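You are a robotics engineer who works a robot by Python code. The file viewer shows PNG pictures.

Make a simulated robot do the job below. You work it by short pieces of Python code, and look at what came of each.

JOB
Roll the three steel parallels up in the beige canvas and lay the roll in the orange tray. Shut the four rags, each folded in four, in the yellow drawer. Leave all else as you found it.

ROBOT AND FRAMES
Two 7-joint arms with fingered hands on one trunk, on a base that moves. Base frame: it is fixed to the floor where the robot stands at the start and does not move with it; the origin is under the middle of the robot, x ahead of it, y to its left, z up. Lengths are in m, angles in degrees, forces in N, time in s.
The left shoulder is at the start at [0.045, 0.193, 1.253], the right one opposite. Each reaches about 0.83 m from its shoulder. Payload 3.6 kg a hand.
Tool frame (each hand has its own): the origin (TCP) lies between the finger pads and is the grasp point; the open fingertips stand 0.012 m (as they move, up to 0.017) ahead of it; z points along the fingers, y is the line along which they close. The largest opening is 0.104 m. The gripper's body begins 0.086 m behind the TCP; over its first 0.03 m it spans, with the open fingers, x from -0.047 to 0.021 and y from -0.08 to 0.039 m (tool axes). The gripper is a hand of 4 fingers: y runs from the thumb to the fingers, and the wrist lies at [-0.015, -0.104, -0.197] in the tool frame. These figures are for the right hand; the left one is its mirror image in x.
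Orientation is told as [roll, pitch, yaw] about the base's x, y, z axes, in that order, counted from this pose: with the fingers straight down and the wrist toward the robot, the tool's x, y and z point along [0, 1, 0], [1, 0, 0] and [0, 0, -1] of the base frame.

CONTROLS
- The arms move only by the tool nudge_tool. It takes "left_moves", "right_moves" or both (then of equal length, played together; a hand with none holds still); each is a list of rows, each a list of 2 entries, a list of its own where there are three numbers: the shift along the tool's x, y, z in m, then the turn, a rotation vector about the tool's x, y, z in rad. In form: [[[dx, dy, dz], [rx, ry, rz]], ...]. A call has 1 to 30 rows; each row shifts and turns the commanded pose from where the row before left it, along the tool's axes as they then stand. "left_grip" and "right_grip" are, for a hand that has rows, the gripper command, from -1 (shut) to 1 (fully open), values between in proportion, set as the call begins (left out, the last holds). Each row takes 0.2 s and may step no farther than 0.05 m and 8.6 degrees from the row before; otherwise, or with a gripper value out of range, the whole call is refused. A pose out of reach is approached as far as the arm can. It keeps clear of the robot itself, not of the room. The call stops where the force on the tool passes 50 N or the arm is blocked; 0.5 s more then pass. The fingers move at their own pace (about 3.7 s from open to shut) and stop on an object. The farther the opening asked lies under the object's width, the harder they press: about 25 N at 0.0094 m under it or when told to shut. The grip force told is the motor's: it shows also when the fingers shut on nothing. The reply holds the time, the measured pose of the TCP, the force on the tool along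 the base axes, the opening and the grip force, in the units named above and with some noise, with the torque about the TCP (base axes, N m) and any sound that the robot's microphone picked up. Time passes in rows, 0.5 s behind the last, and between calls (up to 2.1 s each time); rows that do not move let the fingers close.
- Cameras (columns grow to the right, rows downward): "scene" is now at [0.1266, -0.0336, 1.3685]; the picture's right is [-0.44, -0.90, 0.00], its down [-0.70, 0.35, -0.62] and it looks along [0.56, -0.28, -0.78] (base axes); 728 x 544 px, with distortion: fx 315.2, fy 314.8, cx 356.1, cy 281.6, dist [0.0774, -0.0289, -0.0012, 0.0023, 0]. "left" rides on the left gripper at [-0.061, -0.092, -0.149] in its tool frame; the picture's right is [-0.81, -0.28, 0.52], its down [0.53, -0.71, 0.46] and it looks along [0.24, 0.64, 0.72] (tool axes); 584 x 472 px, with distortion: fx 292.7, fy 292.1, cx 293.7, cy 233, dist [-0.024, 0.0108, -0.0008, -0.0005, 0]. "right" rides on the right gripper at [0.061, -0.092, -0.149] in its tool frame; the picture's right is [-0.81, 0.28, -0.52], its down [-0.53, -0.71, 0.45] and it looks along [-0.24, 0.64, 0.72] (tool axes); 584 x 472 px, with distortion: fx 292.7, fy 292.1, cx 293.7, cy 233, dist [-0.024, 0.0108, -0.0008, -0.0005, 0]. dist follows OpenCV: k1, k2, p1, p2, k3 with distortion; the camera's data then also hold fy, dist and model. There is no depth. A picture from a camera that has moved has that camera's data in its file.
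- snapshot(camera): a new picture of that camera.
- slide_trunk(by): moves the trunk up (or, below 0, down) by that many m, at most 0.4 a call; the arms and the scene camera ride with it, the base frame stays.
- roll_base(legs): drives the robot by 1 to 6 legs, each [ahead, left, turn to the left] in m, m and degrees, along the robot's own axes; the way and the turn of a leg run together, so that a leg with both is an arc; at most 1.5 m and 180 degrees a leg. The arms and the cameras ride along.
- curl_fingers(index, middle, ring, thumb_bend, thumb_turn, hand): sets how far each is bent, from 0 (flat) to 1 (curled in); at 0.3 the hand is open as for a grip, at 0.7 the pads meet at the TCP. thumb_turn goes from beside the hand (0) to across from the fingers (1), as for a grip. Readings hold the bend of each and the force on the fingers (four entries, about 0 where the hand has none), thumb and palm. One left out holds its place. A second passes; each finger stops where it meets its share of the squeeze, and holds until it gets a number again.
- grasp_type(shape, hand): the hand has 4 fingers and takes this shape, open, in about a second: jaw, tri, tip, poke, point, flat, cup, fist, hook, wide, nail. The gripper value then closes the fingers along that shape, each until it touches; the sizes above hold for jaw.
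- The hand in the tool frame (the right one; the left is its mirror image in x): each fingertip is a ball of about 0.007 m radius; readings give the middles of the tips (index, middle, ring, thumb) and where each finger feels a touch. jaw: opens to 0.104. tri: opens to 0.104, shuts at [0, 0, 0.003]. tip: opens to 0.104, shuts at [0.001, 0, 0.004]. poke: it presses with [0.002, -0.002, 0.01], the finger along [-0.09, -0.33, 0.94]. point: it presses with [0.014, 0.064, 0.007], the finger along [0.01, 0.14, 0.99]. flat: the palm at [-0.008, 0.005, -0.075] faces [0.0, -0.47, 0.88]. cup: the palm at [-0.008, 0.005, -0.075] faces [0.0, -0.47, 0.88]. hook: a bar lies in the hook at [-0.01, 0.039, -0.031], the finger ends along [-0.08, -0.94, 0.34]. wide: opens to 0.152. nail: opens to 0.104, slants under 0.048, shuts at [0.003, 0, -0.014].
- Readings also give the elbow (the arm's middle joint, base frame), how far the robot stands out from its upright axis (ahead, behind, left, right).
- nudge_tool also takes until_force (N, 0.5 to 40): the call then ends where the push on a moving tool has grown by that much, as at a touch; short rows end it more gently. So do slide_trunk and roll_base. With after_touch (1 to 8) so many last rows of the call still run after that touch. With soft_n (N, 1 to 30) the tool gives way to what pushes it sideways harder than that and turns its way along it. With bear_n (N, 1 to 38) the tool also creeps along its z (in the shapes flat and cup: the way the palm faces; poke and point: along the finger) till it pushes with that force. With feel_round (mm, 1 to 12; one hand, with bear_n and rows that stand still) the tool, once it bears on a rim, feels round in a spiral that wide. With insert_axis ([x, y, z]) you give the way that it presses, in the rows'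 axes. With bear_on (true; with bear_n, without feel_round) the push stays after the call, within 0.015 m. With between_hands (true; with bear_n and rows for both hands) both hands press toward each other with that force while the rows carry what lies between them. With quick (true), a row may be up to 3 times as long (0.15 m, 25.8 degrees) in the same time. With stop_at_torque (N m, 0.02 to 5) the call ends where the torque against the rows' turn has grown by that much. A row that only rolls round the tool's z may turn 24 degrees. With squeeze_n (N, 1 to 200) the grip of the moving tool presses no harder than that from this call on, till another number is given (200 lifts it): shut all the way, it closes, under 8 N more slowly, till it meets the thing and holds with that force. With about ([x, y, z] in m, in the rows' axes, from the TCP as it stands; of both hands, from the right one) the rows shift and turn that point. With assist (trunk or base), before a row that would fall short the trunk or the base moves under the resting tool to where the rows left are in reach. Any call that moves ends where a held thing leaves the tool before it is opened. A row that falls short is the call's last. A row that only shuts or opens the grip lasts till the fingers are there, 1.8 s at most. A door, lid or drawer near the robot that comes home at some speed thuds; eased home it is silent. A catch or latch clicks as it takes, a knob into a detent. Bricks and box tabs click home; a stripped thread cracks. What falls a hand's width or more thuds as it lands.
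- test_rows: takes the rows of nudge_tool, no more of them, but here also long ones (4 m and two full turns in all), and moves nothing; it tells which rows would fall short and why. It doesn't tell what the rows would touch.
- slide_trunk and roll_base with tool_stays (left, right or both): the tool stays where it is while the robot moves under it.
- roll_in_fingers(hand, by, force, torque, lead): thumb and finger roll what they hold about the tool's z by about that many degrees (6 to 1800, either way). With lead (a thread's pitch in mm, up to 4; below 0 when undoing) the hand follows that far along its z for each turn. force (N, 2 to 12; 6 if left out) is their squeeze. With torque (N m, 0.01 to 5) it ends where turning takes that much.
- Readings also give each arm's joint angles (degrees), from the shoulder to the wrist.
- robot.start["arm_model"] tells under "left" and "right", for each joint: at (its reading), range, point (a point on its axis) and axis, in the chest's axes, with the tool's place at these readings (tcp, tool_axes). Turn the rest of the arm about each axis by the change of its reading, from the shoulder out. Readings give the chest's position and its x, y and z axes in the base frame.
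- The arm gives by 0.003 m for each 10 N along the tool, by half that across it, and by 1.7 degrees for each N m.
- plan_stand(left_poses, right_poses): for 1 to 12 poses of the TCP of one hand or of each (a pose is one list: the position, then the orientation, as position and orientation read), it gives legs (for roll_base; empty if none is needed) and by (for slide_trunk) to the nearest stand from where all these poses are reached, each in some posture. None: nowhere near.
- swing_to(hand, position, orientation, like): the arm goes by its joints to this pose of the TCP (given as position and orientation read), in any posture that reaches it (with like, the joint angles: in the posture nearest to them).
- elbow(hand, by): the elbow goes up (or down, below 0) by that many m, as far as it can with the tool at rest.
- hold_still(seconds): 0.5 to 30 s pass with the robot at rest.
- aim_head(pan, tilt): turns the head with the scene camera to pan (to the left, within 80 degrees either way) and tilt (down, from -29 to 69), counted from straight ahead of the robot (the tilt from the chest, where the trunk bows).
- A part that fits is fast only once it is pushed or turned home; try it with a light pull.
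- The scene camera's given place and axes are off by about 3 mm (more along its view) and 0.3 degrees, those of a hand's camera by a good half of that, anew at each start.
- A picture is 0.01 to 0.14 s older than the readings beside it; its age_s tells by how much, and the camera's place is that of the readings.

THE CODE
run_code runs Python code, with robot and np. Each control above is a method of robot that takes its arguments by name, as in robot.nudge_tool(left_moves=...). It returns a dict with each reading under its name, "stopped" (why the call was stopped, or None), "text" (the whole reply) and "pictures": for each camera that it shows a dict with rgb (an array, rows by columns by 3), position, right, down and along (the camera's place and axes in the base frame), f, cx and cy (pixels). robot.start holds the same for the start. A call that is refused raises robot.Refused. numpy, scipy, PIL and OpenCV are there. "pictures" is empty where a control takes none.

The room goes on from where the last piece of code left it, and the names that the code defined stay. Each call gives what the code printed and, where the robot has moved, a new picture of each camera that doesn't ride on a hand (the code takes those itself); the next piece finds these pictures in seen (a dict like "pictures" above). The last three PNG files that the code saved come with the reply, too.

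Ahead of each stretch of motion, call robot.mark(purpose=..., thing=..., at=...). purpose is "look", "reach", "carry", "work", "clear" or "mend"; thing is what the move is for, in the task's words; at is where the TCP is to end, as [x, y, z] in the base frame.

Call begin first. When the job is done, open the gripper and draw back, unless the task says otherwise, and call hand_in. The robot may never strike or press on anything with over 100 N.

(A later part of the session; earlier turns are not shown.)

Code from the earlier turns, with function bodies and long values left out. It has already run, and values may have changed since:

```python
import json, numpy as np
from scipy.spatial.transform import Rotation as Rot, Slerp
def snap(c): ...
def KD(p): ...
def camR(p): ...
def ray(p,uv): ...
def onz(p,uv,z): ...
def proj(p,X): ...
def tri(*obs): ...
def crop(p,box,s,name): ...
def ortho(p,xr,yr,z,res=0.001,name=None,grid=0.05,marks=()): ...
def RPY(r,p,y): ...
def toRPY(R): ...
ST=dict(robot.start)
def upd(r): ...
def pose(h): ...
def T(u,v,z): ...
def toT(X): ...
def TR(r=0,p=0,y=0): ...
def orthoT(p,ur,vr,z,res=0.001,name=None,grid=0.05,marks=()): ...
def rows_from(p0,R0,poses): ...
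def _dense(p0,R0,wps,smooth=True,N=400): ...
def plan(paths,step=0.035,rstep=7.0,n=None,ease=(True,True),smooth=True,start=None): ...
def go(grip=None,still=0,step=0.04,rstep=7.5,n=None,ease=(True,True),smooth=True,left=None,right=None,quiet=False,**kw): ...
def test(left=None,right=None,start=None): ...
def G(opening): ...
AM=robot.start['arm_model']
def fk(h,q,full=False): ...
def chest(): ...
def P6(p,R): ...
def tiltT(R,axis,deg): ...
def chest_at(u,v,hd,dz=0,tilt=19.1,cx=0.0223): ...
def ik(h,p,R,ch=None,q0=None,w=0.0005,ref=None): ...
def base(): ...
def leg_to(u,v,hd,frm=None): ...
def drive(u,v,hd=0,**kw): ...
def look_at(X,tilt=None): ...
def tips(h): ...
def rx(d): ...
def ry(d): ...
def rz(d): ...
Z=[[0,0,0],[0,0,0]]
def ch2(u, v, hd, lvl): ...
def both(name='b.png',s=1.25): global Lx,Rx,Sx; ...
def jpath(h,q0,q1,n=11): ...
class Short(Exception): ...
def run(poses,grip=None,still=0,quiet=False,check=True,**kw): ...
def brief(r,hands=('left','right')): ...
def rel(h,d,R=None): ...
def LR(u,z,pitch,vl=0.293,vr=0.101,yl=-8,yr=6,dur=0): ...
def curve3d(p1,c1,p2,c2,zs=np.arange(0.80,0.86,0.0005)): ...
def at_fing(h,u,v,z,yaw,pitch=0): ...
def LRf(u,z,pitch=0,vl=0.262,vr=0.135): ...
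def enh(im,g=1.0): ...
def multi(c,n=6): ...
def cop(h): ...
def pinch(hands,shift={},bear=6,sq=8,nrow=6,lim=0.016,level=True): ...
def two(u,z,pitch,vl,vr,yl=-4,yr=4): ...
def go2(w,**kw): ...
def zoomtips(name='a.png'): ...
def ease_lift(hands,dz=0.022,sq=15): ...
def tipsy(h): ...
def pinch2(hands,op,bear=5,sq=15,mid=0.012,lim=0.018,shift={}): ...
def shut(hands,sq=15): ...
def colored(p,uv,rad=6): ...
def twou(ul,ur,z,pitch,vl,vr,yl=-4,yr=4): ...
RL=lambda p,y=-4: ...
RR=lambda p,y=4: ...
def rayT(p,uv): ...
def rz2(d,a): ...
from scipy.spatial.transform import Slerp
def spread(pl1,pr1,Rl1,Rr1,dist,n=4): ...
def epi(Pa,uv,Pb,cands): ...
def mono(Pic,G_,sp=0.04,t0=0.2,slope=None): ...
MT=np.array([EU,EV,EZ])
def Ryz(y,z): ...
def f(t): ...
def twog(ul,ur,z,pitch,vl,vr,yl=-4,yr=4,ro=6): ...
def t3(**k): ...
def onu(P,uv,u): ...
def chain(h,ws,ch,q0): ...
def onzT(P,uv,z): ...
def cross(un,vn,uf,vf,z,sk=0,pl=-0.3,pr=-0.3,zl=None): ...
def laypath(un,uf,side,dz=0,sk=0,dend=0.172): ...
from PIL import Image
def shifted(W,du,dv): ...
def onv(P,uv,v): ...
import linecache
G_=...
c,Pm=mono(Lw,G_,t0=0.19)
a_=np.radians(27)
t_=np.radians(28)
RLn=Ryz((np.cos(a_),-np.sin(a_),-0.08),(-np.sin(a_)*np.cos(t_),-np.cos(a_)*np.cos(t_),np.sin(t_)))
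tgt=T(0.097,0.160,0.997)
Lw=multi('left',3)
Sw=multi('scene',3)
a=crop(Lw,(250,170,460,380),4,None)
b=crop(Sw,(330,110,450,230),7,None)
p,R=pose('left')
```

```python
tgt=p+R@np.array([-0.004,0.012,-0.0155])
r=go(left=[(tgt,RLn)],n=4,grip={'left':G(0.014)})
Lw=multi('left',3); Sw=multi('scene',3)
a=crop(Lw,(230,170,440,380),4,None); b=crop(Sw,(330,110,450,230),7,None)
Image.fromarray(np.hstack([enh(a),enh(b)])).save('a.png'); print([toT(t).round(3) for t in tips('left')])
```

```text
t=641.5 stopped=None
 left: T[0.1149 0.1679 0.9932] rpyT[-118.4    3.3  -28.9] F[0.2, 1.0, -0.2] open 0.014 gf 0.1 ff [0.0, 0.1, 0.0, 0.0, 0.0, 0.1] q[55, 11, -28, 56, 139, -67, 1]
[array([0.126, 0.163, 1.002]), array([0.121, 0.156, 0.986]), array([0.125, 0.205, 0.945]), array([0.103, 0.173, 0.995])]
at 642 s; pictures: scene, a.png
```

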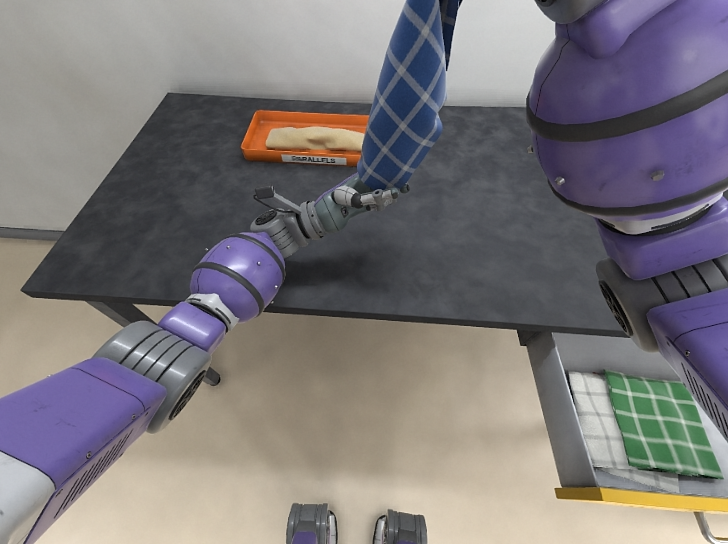

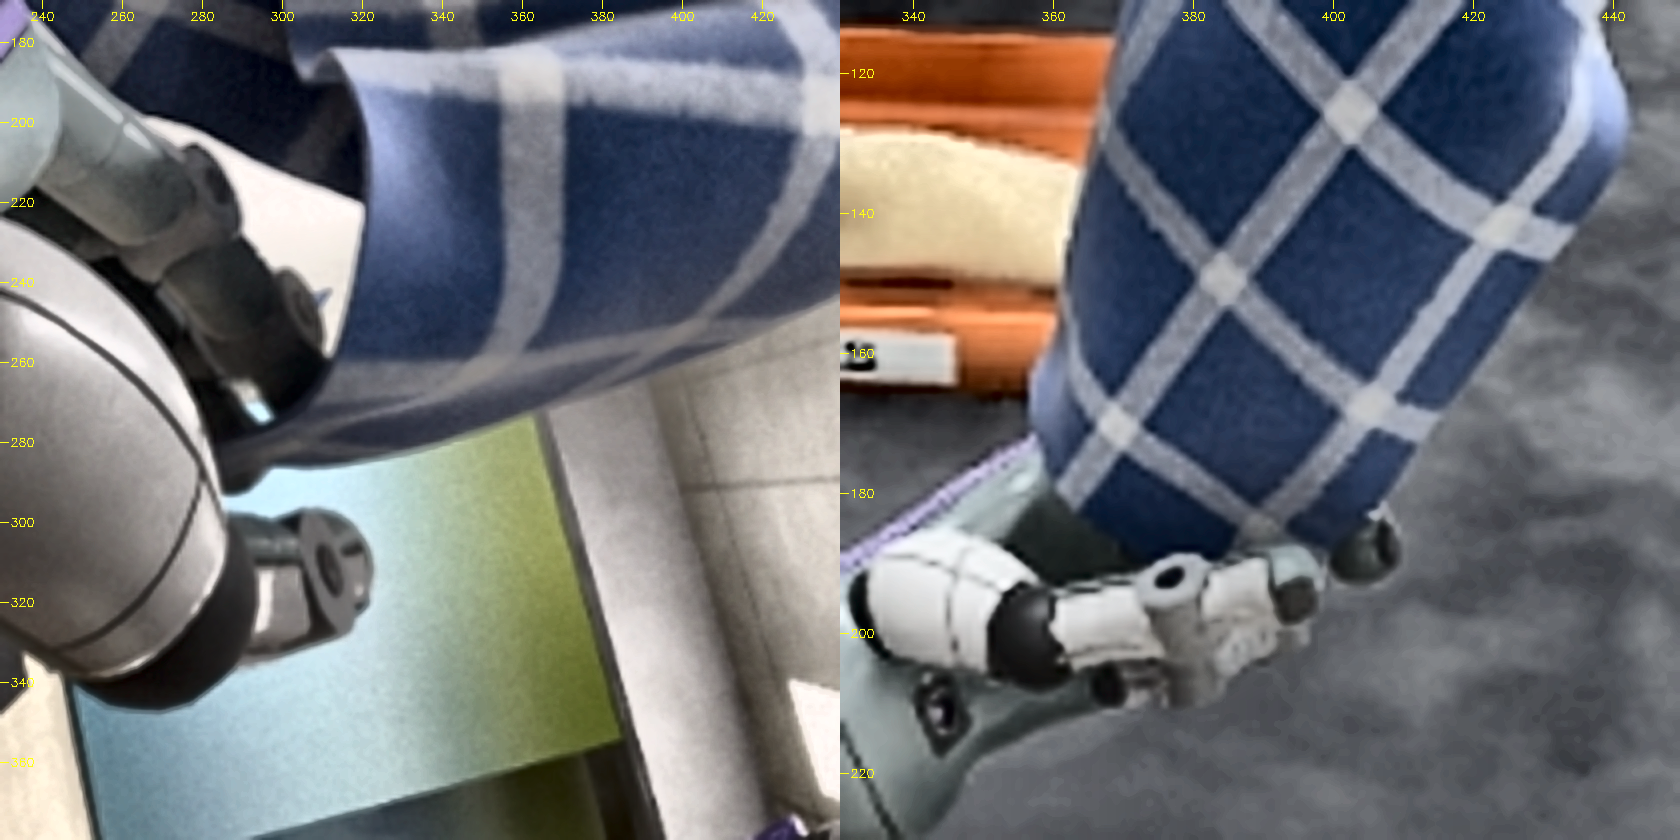

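```python
p,R=pose('left')
for n,l,s in[('X1',(303,278),(389,185)),('X2',(355,262),(369,170.5)),('Y1',(362,272),(405.5,168))]:
    o=t3(L=l,S=s); print(n,o,(R.T@(T(*o[0])-p)).round(4))
X=t3(L=(303,278),S=(389,185))[0]; d=R.T@(T(*X)-p)
sh=np.array([np.clip(d[0]-0.001,-0.006,0.006),np.clip(d[1],-0.004,0.004),np.clip(d[2]-0.001,-0.012,0.005)]); print(sh)
r=upd(robot.nudge_tool(left_moves=[[(sh/2).tolist(),[0,0,0]]]*2)); 
r=upd(robot.nudge_tool(left_moves=[Z],left_grip=-1,squeeze_n=15)); brief(r,('left',)); print(tipsy('left'))
Lw=multi('left',3); Sw=multi('scene',3)
a=crop(Lw,(230,170,440,380),4,None); b=crop(Sw,(330,110,450,230),7,None)
Image.fromarray(np.hstack([enh(a),enh(b)])).save('a.png')
```

```text
X1 (array([0.119 , 0.1802, 0.9956]), [0.0024, 0.0024]) [-0.0081 -0.0025 -0.0102]
X2 (array([0.1193, 0.2117, 1.0193]), [0.0024, 0.0024]) [-0.0413 -0.0188 -0.0237]
Y1 (array([0.1135, 0.1614, 1.0339]), [0.005, 0.005]) [-0.0328 -0.0005  0.025 ]
[-0.006  -0.0025 -0.0112]
t=643.9 stopped=None
 left: T[0.1189 0.1804 0.993 ] rpyT[-118.3    3.4  -28.9] F[0.0, 1.2, -0.1] open 0.0 gf 14.9 ff [0.0, 0.0, 0.0, 0.0, 0.0, 0.0] q[56, 12, -27, 55, 139, -69, 2]
[[0.0022, 0.0046], [0.005, 0.0053], [-0.0074, 0.0042]]
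at 644 s; pictures: scene, a.png
```

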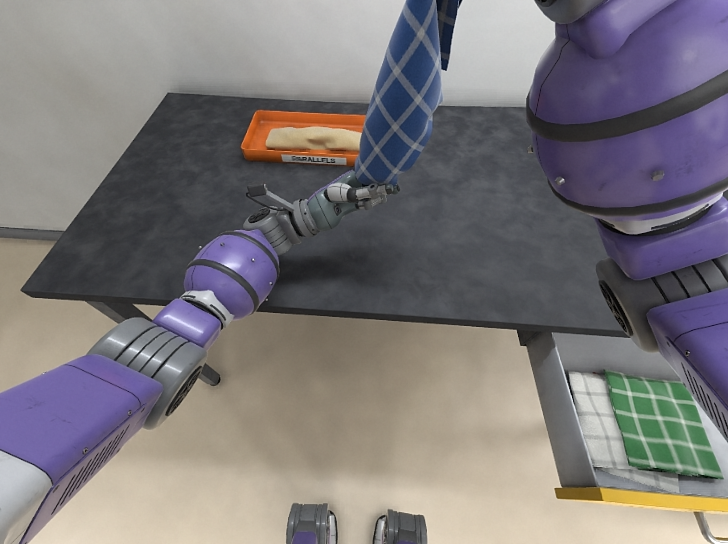

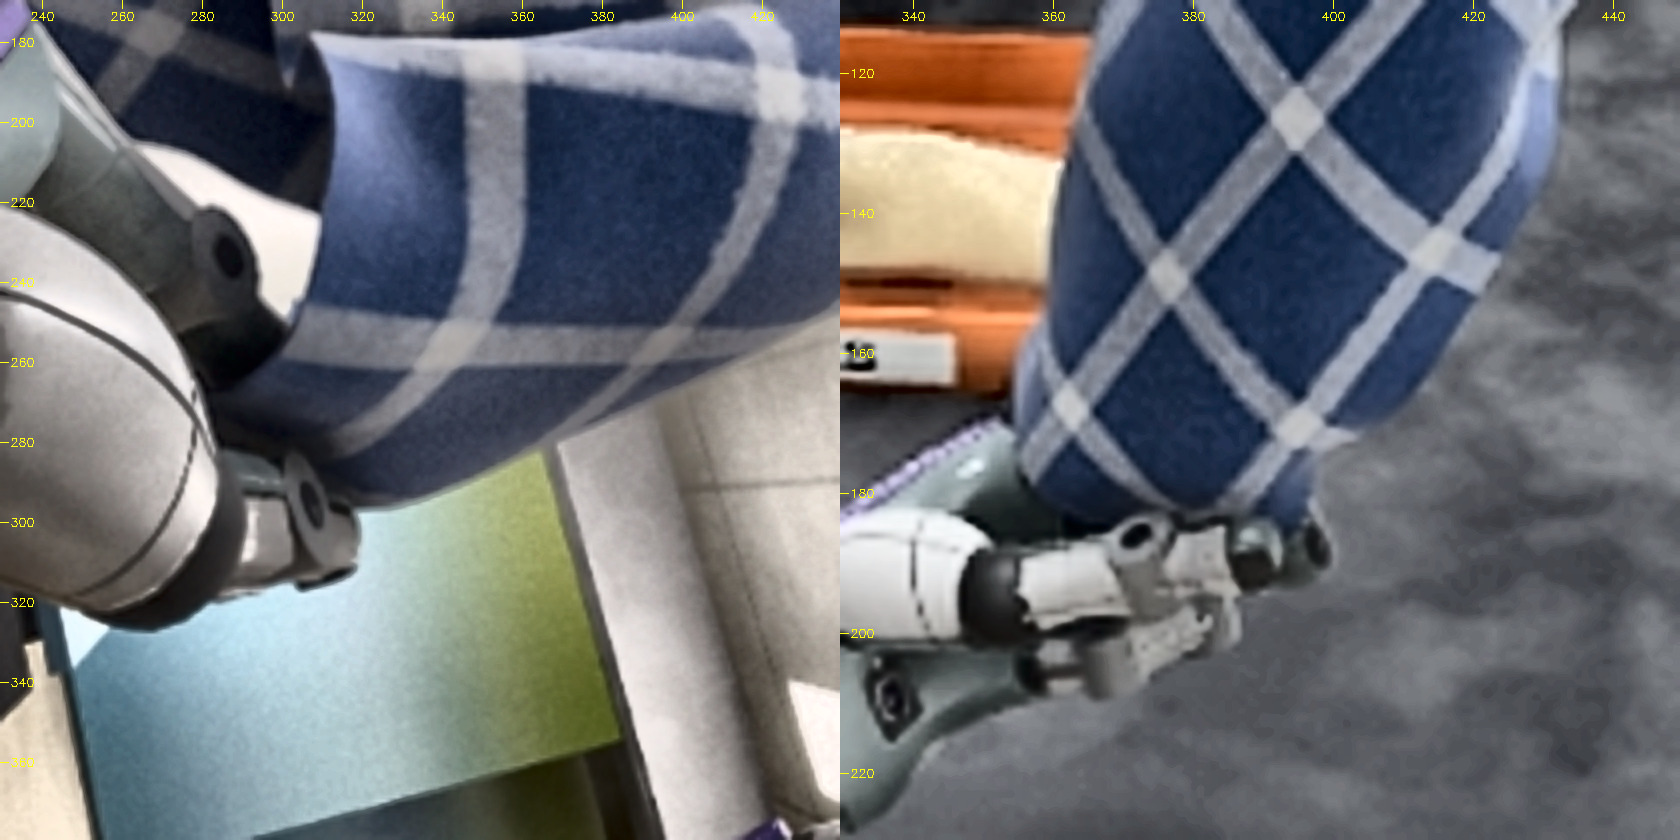

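```python
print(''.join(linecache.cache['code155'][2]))
pl,Rl=pose('left'); pr,Rr=pose('right')
Rl1=TR(0,0,-100)@ry(55); Rr1=TR(0,0,10)@rx(-8)@ry(55)
sl=Slerp([0,1],Rot.from_matrix([Rl,Rl1])); sr=Slerp([0,1],Rot.from_matrix([Rr,Rr1]))
print(np.degrees(Rot.from_matrix(Rl.T@Rl1).magnitude()))
PL=[(0.115,0.25,1.04),(0.115,0.28,1.11),(0.125,0.26,1.19),(0.135,0.215,1.25)]
PR=[(0.165,0.10,1.20),(0.155,0.06,1.16),(0.145,0.035,1.11),(0.13,0.03,1.08)]
wl=[(T(*a),sl(s).as_matrix()) for a,s in zip(PL,(0.25,0.5,0.75,1))]; wr=[(T(*a),sr(s).as_matrix()) for a,s in zip(PR,(0.25,0.5,0.75,1))]
print([round(float(np.linalg.norm(np.array(a)-b)),3) for a,b in zip(PL,PR)], np.linalg.norm(pl-pr))
for c in chain('left',wl,None,None): print(c)
for c in chain('right',wr,None,None): print(c)
test(left=wl,right=wr)
```

```text
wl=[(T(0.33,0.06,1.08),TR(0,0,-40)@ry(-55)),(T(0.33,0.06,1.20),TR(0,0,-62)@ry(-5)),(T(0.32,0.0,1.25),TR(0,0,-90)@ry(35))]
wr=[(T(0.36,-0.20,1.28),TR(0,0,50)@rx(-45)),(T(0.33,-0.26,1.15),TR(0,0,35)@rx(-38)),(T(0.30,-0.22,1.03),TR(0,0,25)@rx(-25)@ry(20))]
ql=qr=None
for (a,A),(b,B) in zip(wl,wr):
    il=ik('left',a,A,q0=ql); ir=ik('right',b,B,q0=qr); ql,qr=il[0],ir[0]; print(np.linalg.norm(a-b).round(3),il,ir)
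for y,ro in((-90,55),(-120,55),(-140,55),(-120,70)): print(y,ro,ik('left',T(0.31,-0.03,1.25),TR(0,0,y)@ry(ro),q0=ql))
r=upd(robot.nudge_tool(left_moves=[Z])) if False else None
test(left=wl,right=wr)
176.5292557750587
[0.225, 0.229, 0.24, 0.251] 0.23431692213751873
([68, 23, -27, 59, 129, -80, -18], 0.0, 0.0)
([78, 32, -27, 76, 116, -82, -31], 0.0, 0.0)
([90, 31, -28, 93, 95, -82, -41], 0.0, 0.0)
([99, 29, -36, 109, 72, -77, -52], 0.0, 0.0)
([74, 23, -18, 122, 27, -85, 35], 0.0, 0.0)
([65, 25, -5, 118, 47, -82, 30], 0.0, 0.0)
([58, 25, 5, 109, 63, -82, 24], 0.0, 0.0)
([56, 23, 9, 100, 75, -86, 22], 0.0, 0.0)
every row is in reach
at 644 s; pictures: scene
```

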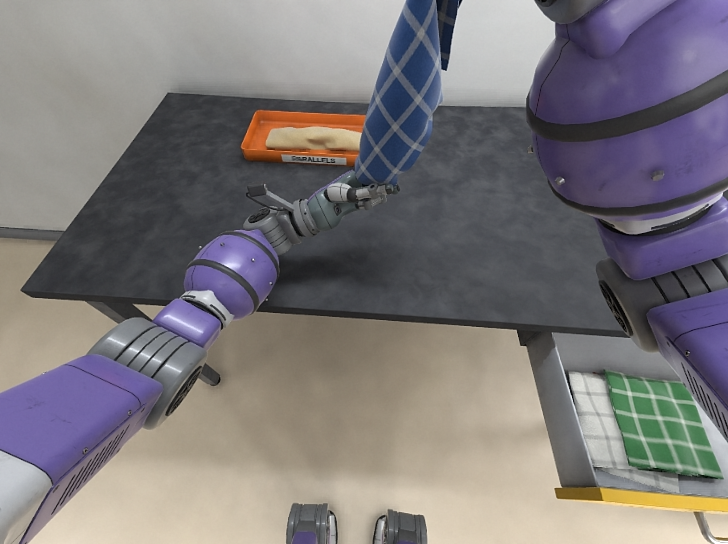

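```python
wl=[(T(0.115,0.26,1.06),TR(0,0,-42)@ry(-68)),(T(0.125,0.28,1.17),TR(0,0,-62)@ry(-12)),(T(0.135,0.235,1.24),TR(0,0,-88)@ry(32))]
wr=[(T(0.165,0.08,1.19),TR(0,0,16)@rx(-40)),(T(0.15,0.04,1.13),TR(0,0,20)@rx(-32)@ry(8)),(T(0.13,0.04,1.07),TR(0,0,18)@rx(-22)@ry(24))]
print([round(float(np.linalg.norm(a[0]-b[0])),3) for a,b in zip(wl,wr)])
for c in chain('left',wl,None,None): print(c)
robot.mark(purpose='mend',thing='blue rag',at=[float(x) for x in T(0.135,0.215,1.25)])
r=go(left=wl,right=wr,step=0.035,rstep=7)
both('b.png')
```

```text
[0.228, 0.245, 0.259]
([79, 30, -37, 66, 117, -82, 4], 0.0, 0.0)
([106, 30, -46, 78, 94, -95, -11], 0.0, 0.0)
([112, 29, -47, 95, 82, -86, -36], 0.0, 0.0)
t=649.8 stopped=None
 left: T[0.136  0.2345 1.2395] rpyT[ 32.1  -0.1 -88.2] F[-0.4, -2.2, -3.5] open 0.0 gf 15.3 ff [0.0, 0.1, 0.0, 0.0, 0.1, 0.0] q[112, 29, -48, 95, 83, -85, -36]
 right: T[0.1299 0.0399 1.0712] rpyT[ 24.  -22.   17.9] F[0.8, 2.8, 2.3] open 0.002 gf 14.8 ff [0.0, 0.0, 0.0, 0.1, 0.0, 0.0] q[54, 40, -9, 114, 64, -68, 18]
at 650 s; pictures: scene, b.png
```

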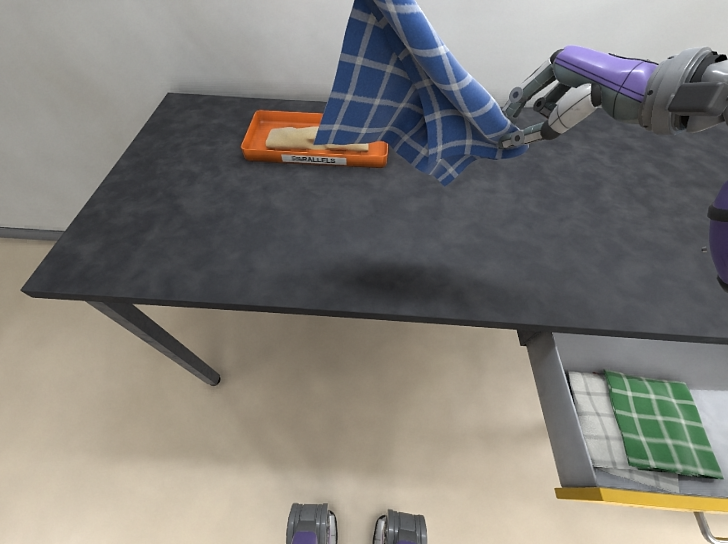

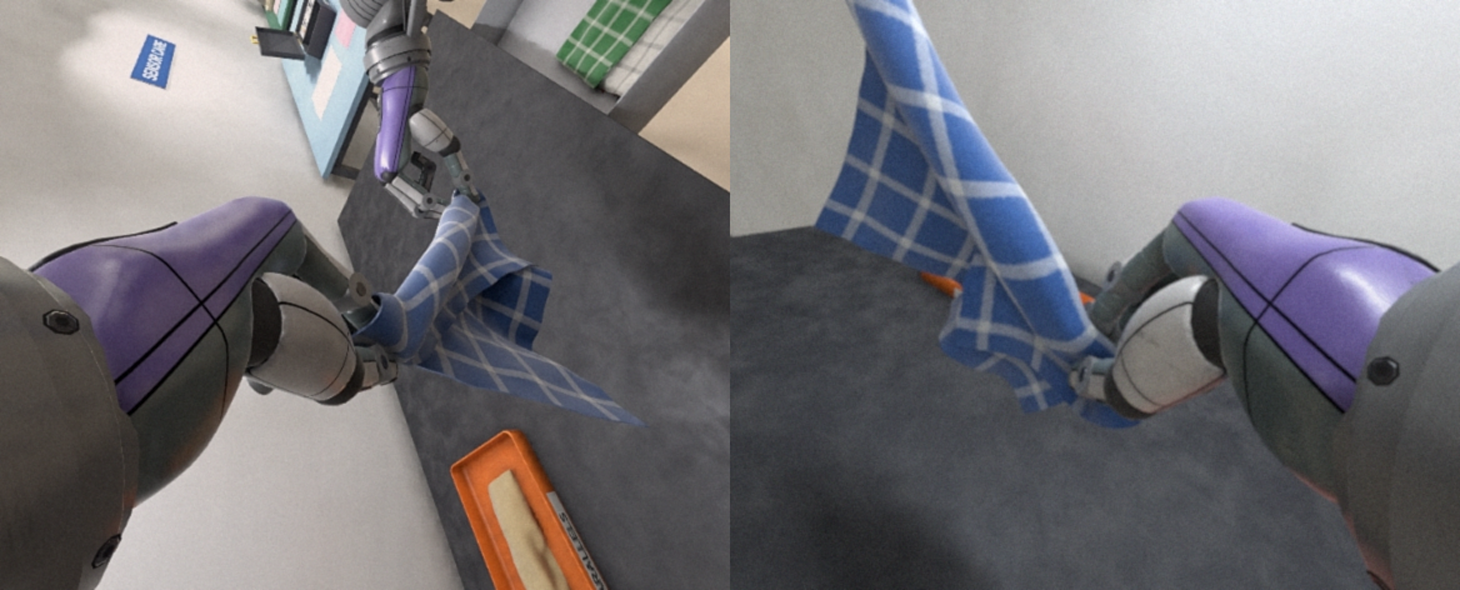

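```python
r=go(right=[(T(0.128,0.05,1.068),TR(0,0,17)@rx(-20)@ry(28))],n=3,grip={'right':G(0.035)})
r=go(right=[(T(0.11,0.02,1.03),TR(0,0,10)@rx(-8)@ry(60))],left=[(T(0.135,0.21,1.25),TR(0,0,-100)@ry(55))],rstep=6,still=4)
look_at(T(0.13,0.19,1.03))
both('b.png')
Lw=multi('left',4); Rw=multi('right',4); Sw=multi('scene',4)
crop(Sw,(270,130,450,420),4,'s.png')
```

```text
t=652.5 stopped=None
 right: T[0.1279 0.05   1.0667] rpyT[ 27.8 -19.8  17. ] F[0.3, 0.1, -0.1] open 0.0351 gf 0.1 ff [0.0, 0.1, 0.0, 0.0, 0.0, 0.1] q[55, 39, -10, 113, 66, -69, 19]
t=654.8 stopped=None
 left: T[0.135  0.2094 1.2495] rpyT[ 54.9   0.1 -99.9] F[0.2, 0.7, -1.0] open 0.0 gf 15.3 ff [0.1, 0.0, 0.0, 0.1, 0.0, 0.0] q[104, 33, -45, 109, 75, -70, -50]
 right: T[0.1098 0.0198 1.0307] rpyT[59.9 -7.9  9.8] F[0.3, 0.3, 0.1] open 0.036 gf 0.1 ff [0.1, 0.0, 0.0, 0.1, 0.1, 0.1] q[44, 35, 2, 99, 91, -68, 16]
head [-0.7, 35.9]
at 658 s; pictures: scene, b.png, s.png
```

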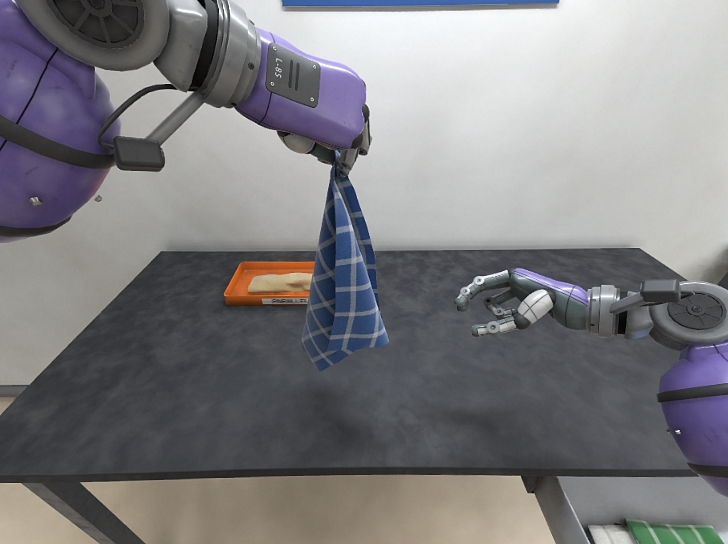

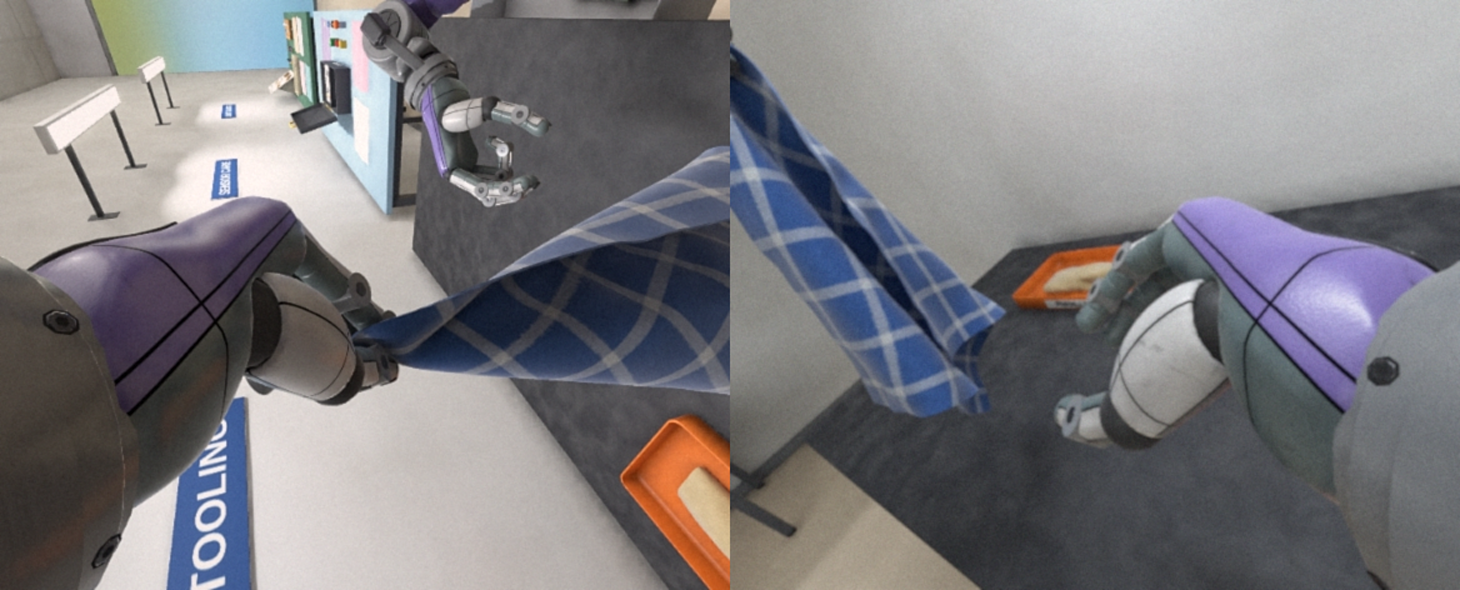

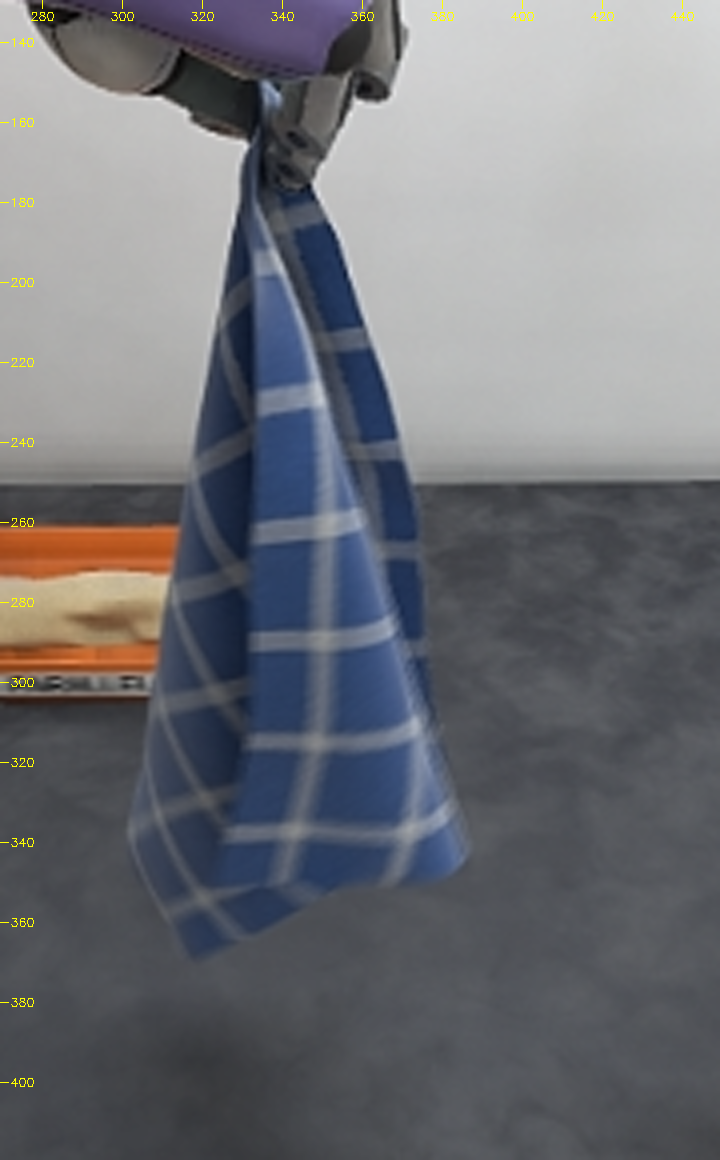

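```python
Lw=multi('left',4); Rw=multi('right',8); Sw=multi('scene',8)
a=crop(Rw,(60,170,250,360),4.5,None); b=crop(Sw,(290,265,412,387),7,None)
Image.fromarray(np.hstack([enh(a)[:854],enh(b)[:854]])).save('a.png')
print(AM['left']['range'],AM['right']['range'])
for yaw,p_,ro in[(-10,0,55),(-10,-30,45),(10,-35,40),(30,-40,35),(30,-45,20),(50,-45,30)]:
    for v in(0.21,0.10):
        print(yaw,p_,ro,v,ik('left',T(0.135,v,1.25),TR(0,0,yaw)@rx(p_)@ry(ro))[:3])
for yaw in(-30,-50,-70,-90):
    for v in(0.16,0.05):
        print('R',yaw,v,ik('right',T(0.10,v,1.01),TR(0,0,yaw)@ry(80)))
```

```text
[[-66.0, 170.0], [-23.0, 147.0], [-147.0, 147.0], [2.0, 144.0], [-164.0, 164.0], [-115.0, 115.0], [-172.0, 172.0]] [[-66.0, 170.0], [-23.0, 147.0], [-147.0, 147.0], [2.0, 144.0], [-164.0, 164.0], [-115.0, 115.0], [-172.0, 172.0]]
-10 0 55 0.21 (array([ 140.,   -1.,  -93.,   78.,   56., -114.,   33.]), 0.0, 0.0)
-10 0 55 0.1 (array([ 138.,  -22.,  -90.,   51.,   50., -111.,   27.]), 0.0055, 1.6)
-10 -30 45 0.21 (array([ 140.,    7.,  -95.,  101.,   39., -114.,   63.]), 0.0, 0.0)
-10 -30 45 0.1 (array([ 100.,  -22.,  -54.,   80.,  -29., -114.,   17.]), 0.0055, 2.0)
10 -35 40 0.21 (array([  89.,  -22.,  -40.,   86.,  -59., -114.,    7.]), 0.0, 0.0)
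10 -35 40 0.1 (array([ 100.,  -22.,  -57.,   74.,  -37., -114.,   27.]), 0.0269, 10.7)
30 -40 35 0.21 (array([  89.,  -22.,  -42.,   78.,  -69., -114.,   18.]), 0.0162, 6.4)
30 -40 35 0.1 (array([  96.,  -22.,  -57.,   71.,  -49., -114.,   32.]), 0.0479, 19.7)
30 -45 20 0.21 (array([  87.,  -22.,  -41.,   86.,  -65., -114.,   25.]), 0.0009, 0.4)
30 -45 20 0.1 (array([  95.,  -22.,  -56.,   76.,  -47., -114.,   41.]), 0.0294, 12.3)
50 -45 30 0.21 (array([  88.,  -22.,  -42.,   71.,  -79., -114.,   25.]), 0.0339, 13.6)
50 -45 30 0.1 (array([  92.,  -22.,  -57.,   69.,  -64., -114.,   34.]), 0.0695, 28.1)
R -30 0.16 (array([ 20., -17.,   2., 126.,  29., -50.,  43.]), 0.0, 0.0, array([-0.35,  0.09,  0.91]))
R -30 0.05 (array([ 21.,   2.,  13., 125.,  48., -52.,  47.]), 0.0, 0.0, array([-0.34, -0.01,  0.9 ]))
R -50 0.16 (array([ 12., -22., -11., 127., -13., -35.,  72.]), 0.0, 0.0, array([-0.39,  0.12,  0.93]))
R -50 0.05 (array([ 17., -22.,  12., 132.,  20., -45.,  47.]), 0.0, 0.0, array([-0.36,  0.11,  0.92]))
R -70 0.16 (array([ 19., -11., -31., 120., -67., -55., 128.]), 0.0, 0.0, array([-0.36,  0.08,  0.91]))
R -70 0.05 (array([ 12., -22.,  -5., 130., -36., -35.,  94.]), 0.0, 0.0, array([-0.39,  0.12,  0.93]))
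R -90 0.16 (array([ 33., -10., -44., 105., -80., -87., 144.]), 0.0, 0.0, array([-0.29,  0.08,  0.92]))
R -90 0.05 (array([ 24.,  -3., -29., 120., -72., -73., 137.]), 0.0, 0.0, array([-0.33,  0.03,  0.9 ]))
at 660 s; pictures: a.png
```

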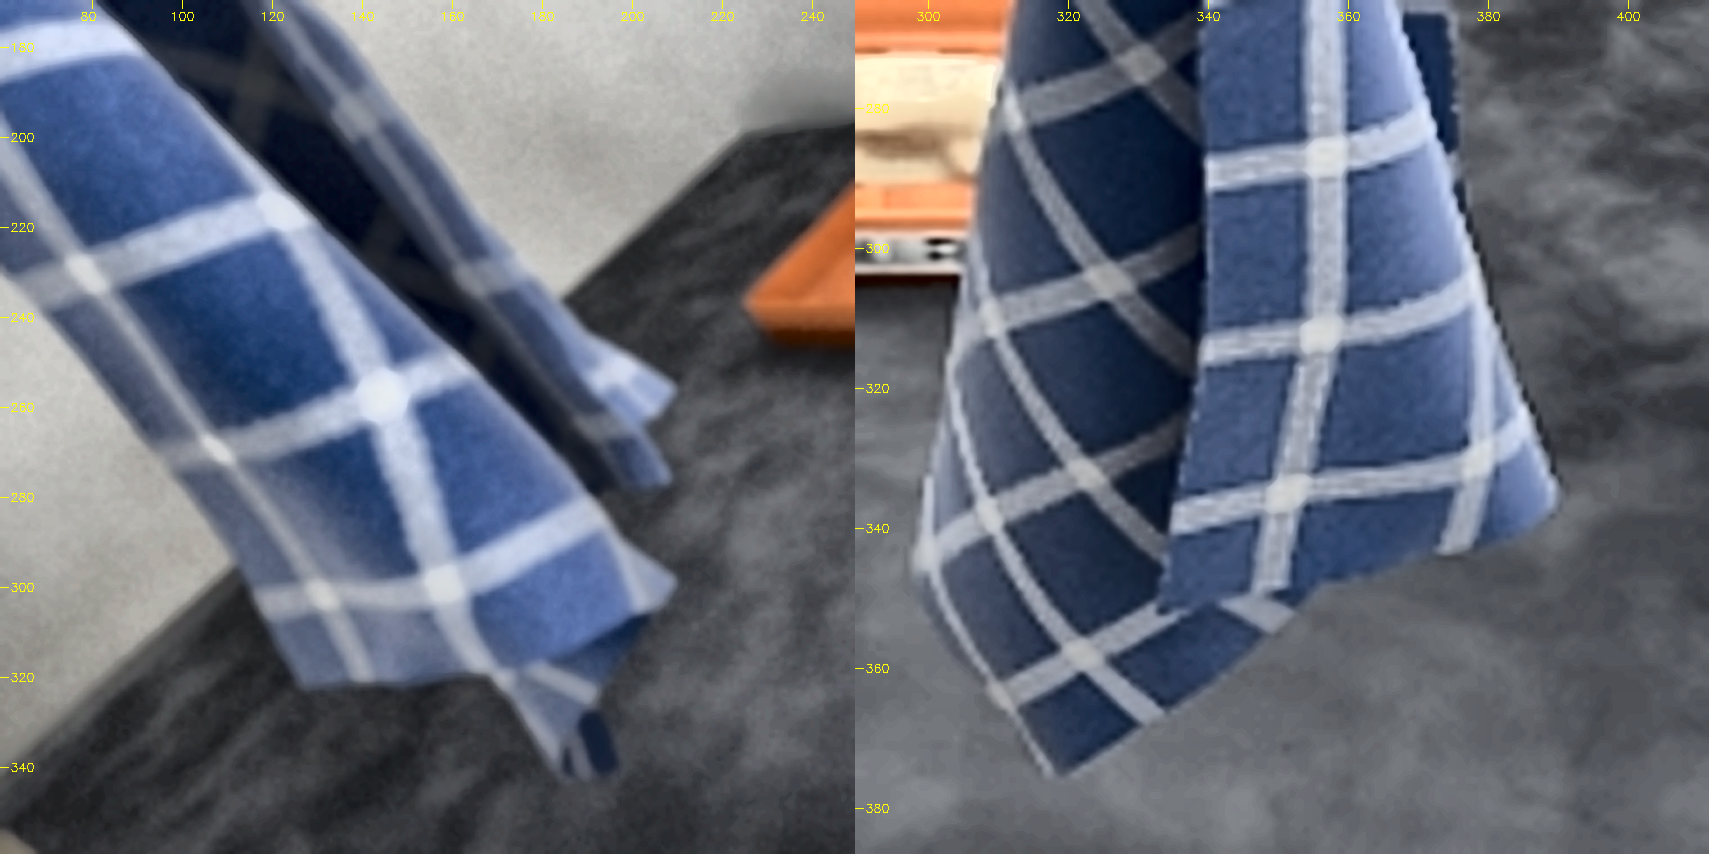

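```python
for n,r_,s in[('C',(126,322),(333,352)),('X',(131,302),(351.5,335)),('X2',(158,299),(378,331)),('Y',(107,269),(356,312.5)),('Y2',(144,258),(378,306)),('D',(186,342),(319,375.5))]:
    print(n,t3(R=r_,S=s))
for pos in[(0.20,0.20,1.25),(0.20,0.14,1.25)]:
  for yaw,p_,ro in[(-20,-15,40),(-5,-25,30),(10,-35,25),(25,-40,20)]:
    R_=TR(0,0,yaw)@rx(p_)@ry(ro); bis=MT@R_@np.array([-np.sin(np.radians(73)),0,np.cos(np.radians(73))])
    print(pos,yaw,p_,ro,ik('left',T(*pos),R_,q0=[100,10,-50,100,20,-100,20])[:3],'bis',bis.round(2),'y',(MT@R_[:,1]).round(2))
for yaw in(-30,-50,-70):
    for ro in(60,80):
        print('R',yaw,ro,ik('right',T(0.15,0.13,1.0),TR(0,0,yaw)@ry(ro),q0=[45,40,-20,110,30,-80,60]))
```

```text
C (array([0.0648, 0.2253, 0.998 ]), [0.0016, 0.0016])
X (array([0.0758, 0.1982, 1.0213]), [0.0016, 0.0016])
X2 (array([0.0847, 0.1596, 1.0214]), [0.0024, 0.0024])
Y (array([0.0793, 0.1916, 1.0617]), [0.0019, 0.0019])
Y2 (array([0.0988, 0.1599, 1.0576]), [0.0026, 0.0026])
D (array([0.0987, 0.2553, 0.9031]), [0.0028, 0.0028])
(0.2, 0.2, 1.25) -20 -15 40 (array([ 112.,    2.,  -56.,   84.,   14., -108.,   17.]), 0.0, 0.0) bis [ 0.02 -0.59 -0.81] y [ 0.91 -0.33  0.26]
(0.2, 0.2, 1.25) -5 -25 30 (array([ 111.,   -0.,  -56.,   84.,    5., -111.,   32.]), 0.0, 0.0) bis [ 0.25 -0.71 -0.66] y [ 0.9  -0.08  0.42]
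(0.2, 0.2, 1.25) 10 -35 25 (array([ 105.,   -6.,  -54.,   81.,  -16., -114.,   37.]), 0.0, 0.0) bis [ 0.51 -0.67 -0.55] y [0.81 0.14 0.57]
(0.2, 0.2, 1.25) 25 -40 20 (array([ 102.,  -15.,  -48.,   71.,  -36., -114.,   39.]), 0.0, 0.0) bis [ 0.69 -0.56 -0.46] y [0.69 0.32 0.64]
(0.2, 0.14, 1.25) -20 -15 40 (array([ 118.,   -6.,  -63.,   73.,   18., -104.,   23.]), 0.0, 0.0) bis [ 0.02 -0.59 -0.81] y [ 0.91 -0.33  0.26]
(0.2, 0.14, 1.25) -5 -25 30 (array([ 114.,  -10.,  -58.,   73.,    4., -109.,   35.]), 0.0, 0.0) bis [ 0.25 -0.71 -0.66] y [ 0.9  -0.08  0.42]
(0.2, 0.14, 1.25) 10 -35 25 (array([ 113.,  -14.,  -62.,   67.,   -6., -113.,   47.]), 0.0, 0.0) bis [ 0.51 -0.67 -0.55] y [0.81 0.14 0.57]
(0.2, 0.14, 1.25) 25 -40 20 (array([ 112.,  -22.,  -58.,   54.,  -21., -114.,   52.]), 0.0001, 0.0) bis [ 0.69 -0.56 -0.46] y [0.69 0.32 0.64]
R -30 60 (array([ 39.,  18., -17., 120.,  15., -62.,  81.]), 0.0, 0.0, array([-0.25, -0.08,  0.93]))
R -30 80 (array([ 29.,  10.,  -9., 115.,  26., -37.,  71.]), 0.0, 0.0, array([-0.3 , -0.05,  0.91]))
R -50 60 (array([ 38.,   7., -24., 123., -17., -72.,  97.]), 0.0, 0.0, array([-0.26, -0.03,  0.92]))
R -50 80 (array([ 24.,  -5., -12., 119., -17., -38.,  94.]), 0.0, 0.0, array([-0.33,  0.04,  0.9 ]))
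R -70 60 (array([ 44.,   5., -37., 116., -38., -89., 118.]), 0.0, 0.0, array([-0.22, -0.01,  0.93]))
R -70 80 (array([ 35.,   7., -37., 113., -54., -68., 140.]), 0.0, 0.0, array([-0.27, -0.02,  0.91]))
at 660 s; pictures: none, as the robot has not moved
```

```python
wl=[(T(0.15,0.195,1.235),TR(0,0,-52)@rx(-10)@ry(47)),(T(0.17,0.18,1.22),TR(0,0,-2)@rx(-22)@ry(35))]
wr=[(T(0.105,0.005,1.01),TR(0,0,-8)@rx(-4)@ry(63)),(T(0.11,0.0,0.99),TR(0,0,-28)@ry(66))]
for c in chain('left',wl,None,None): print(c)
for c in chain('right',wr,None,None): print(c)
robot.mark(purpose='mend',thing='blue rag',at=[float(x) for x in T(0.19,0.12,0.99)])
r=go(left=wl,right=wr,rstep=5,still=6,grip={'right':G(0.032)})
both('b.png')
Lw=multi('left',2); Rw=multi('right',3); Sw=multi('scene',3)
crop(Sw,(290,130,490,420),4,'s.png')
```

```text
([112, 19, -59, 110, 36, -95, 7], 0.0, 0.0)
([126, 1, -81, 83, 31, -114, 53], 0.0, 0.0)
([32, 31, 9, 111, 75, -60, 33], 0.0, 0.0)
([25, 17, 13, 121, 48, -58, 51], 0.0, 0.0)
t=665.9 stopped=None
 left: T[0.1701 0.1803 1.2202] rpyT[ 35.1 -22.2  -2.3] F[0.2, 0.1, -1.3] open 0.0 gf 15.8 ff [0.1, 0.0, 0.1, 0.0, 0.1, 0.0] q[130, 1, -86, 83, 37, -111, 57]
 right: T[0.1102 0.0003 0.9896] rpyT[ 66.3   0.  -27.8] F[0.1, 0.2, 0.1] open 0.0339 gf 0.0 ff [0.1, 0.0, 0.0, 0.0, 0.0, 0.1] q[23, 24, 10, 121, 48, -52, 56]
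at 668 s; pictures: scene, b.png, s.png
```

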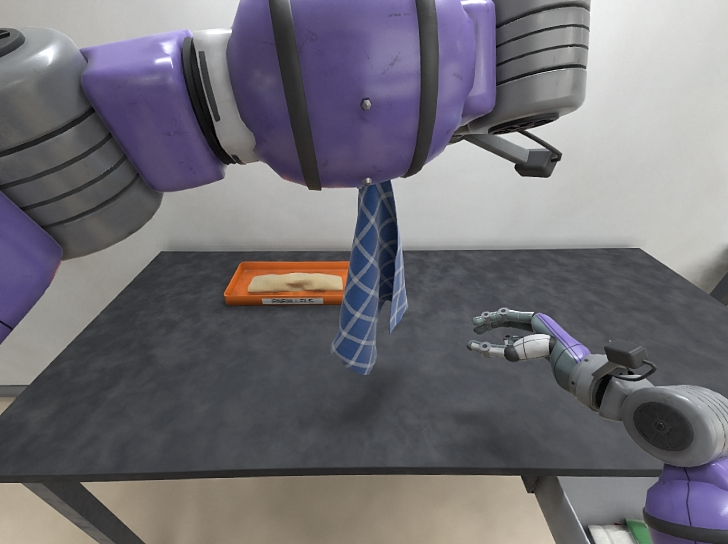

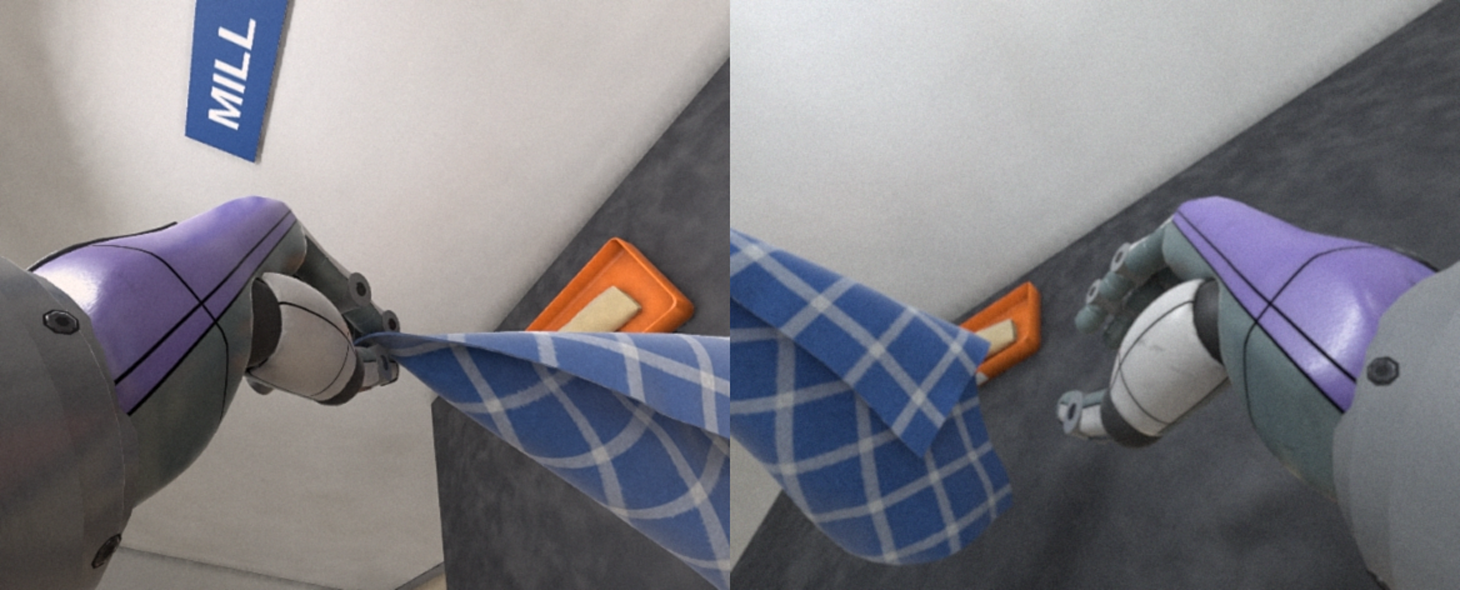

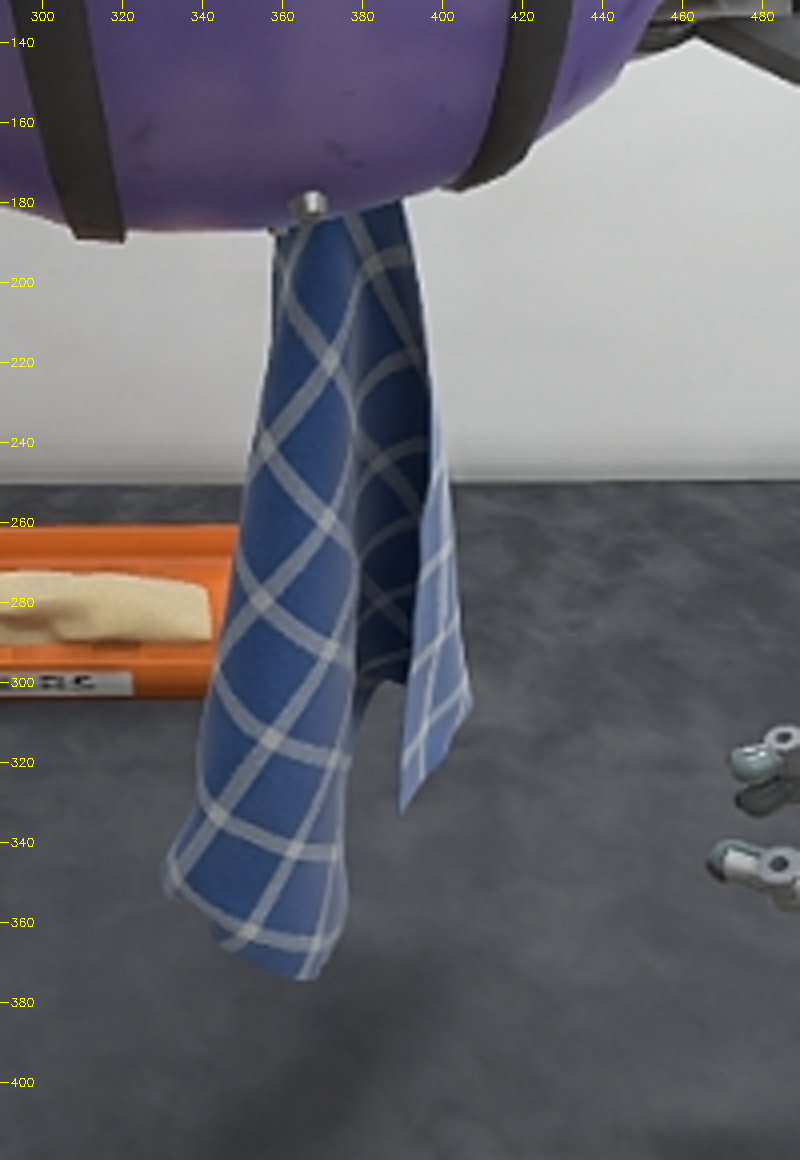

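```python
Rw=multi('right',5); Sw=multi('scene',5)
a=crop(Rw,(60,230,250,420),4.5,None); b=crop(Sw,(340,240,462,362),7,None)
Image.fromarray(np.hstack([enh(a)[:854],enh(b)[:854]])).save('a.png')
```

```text
at 668 s; pictures: a.png
```

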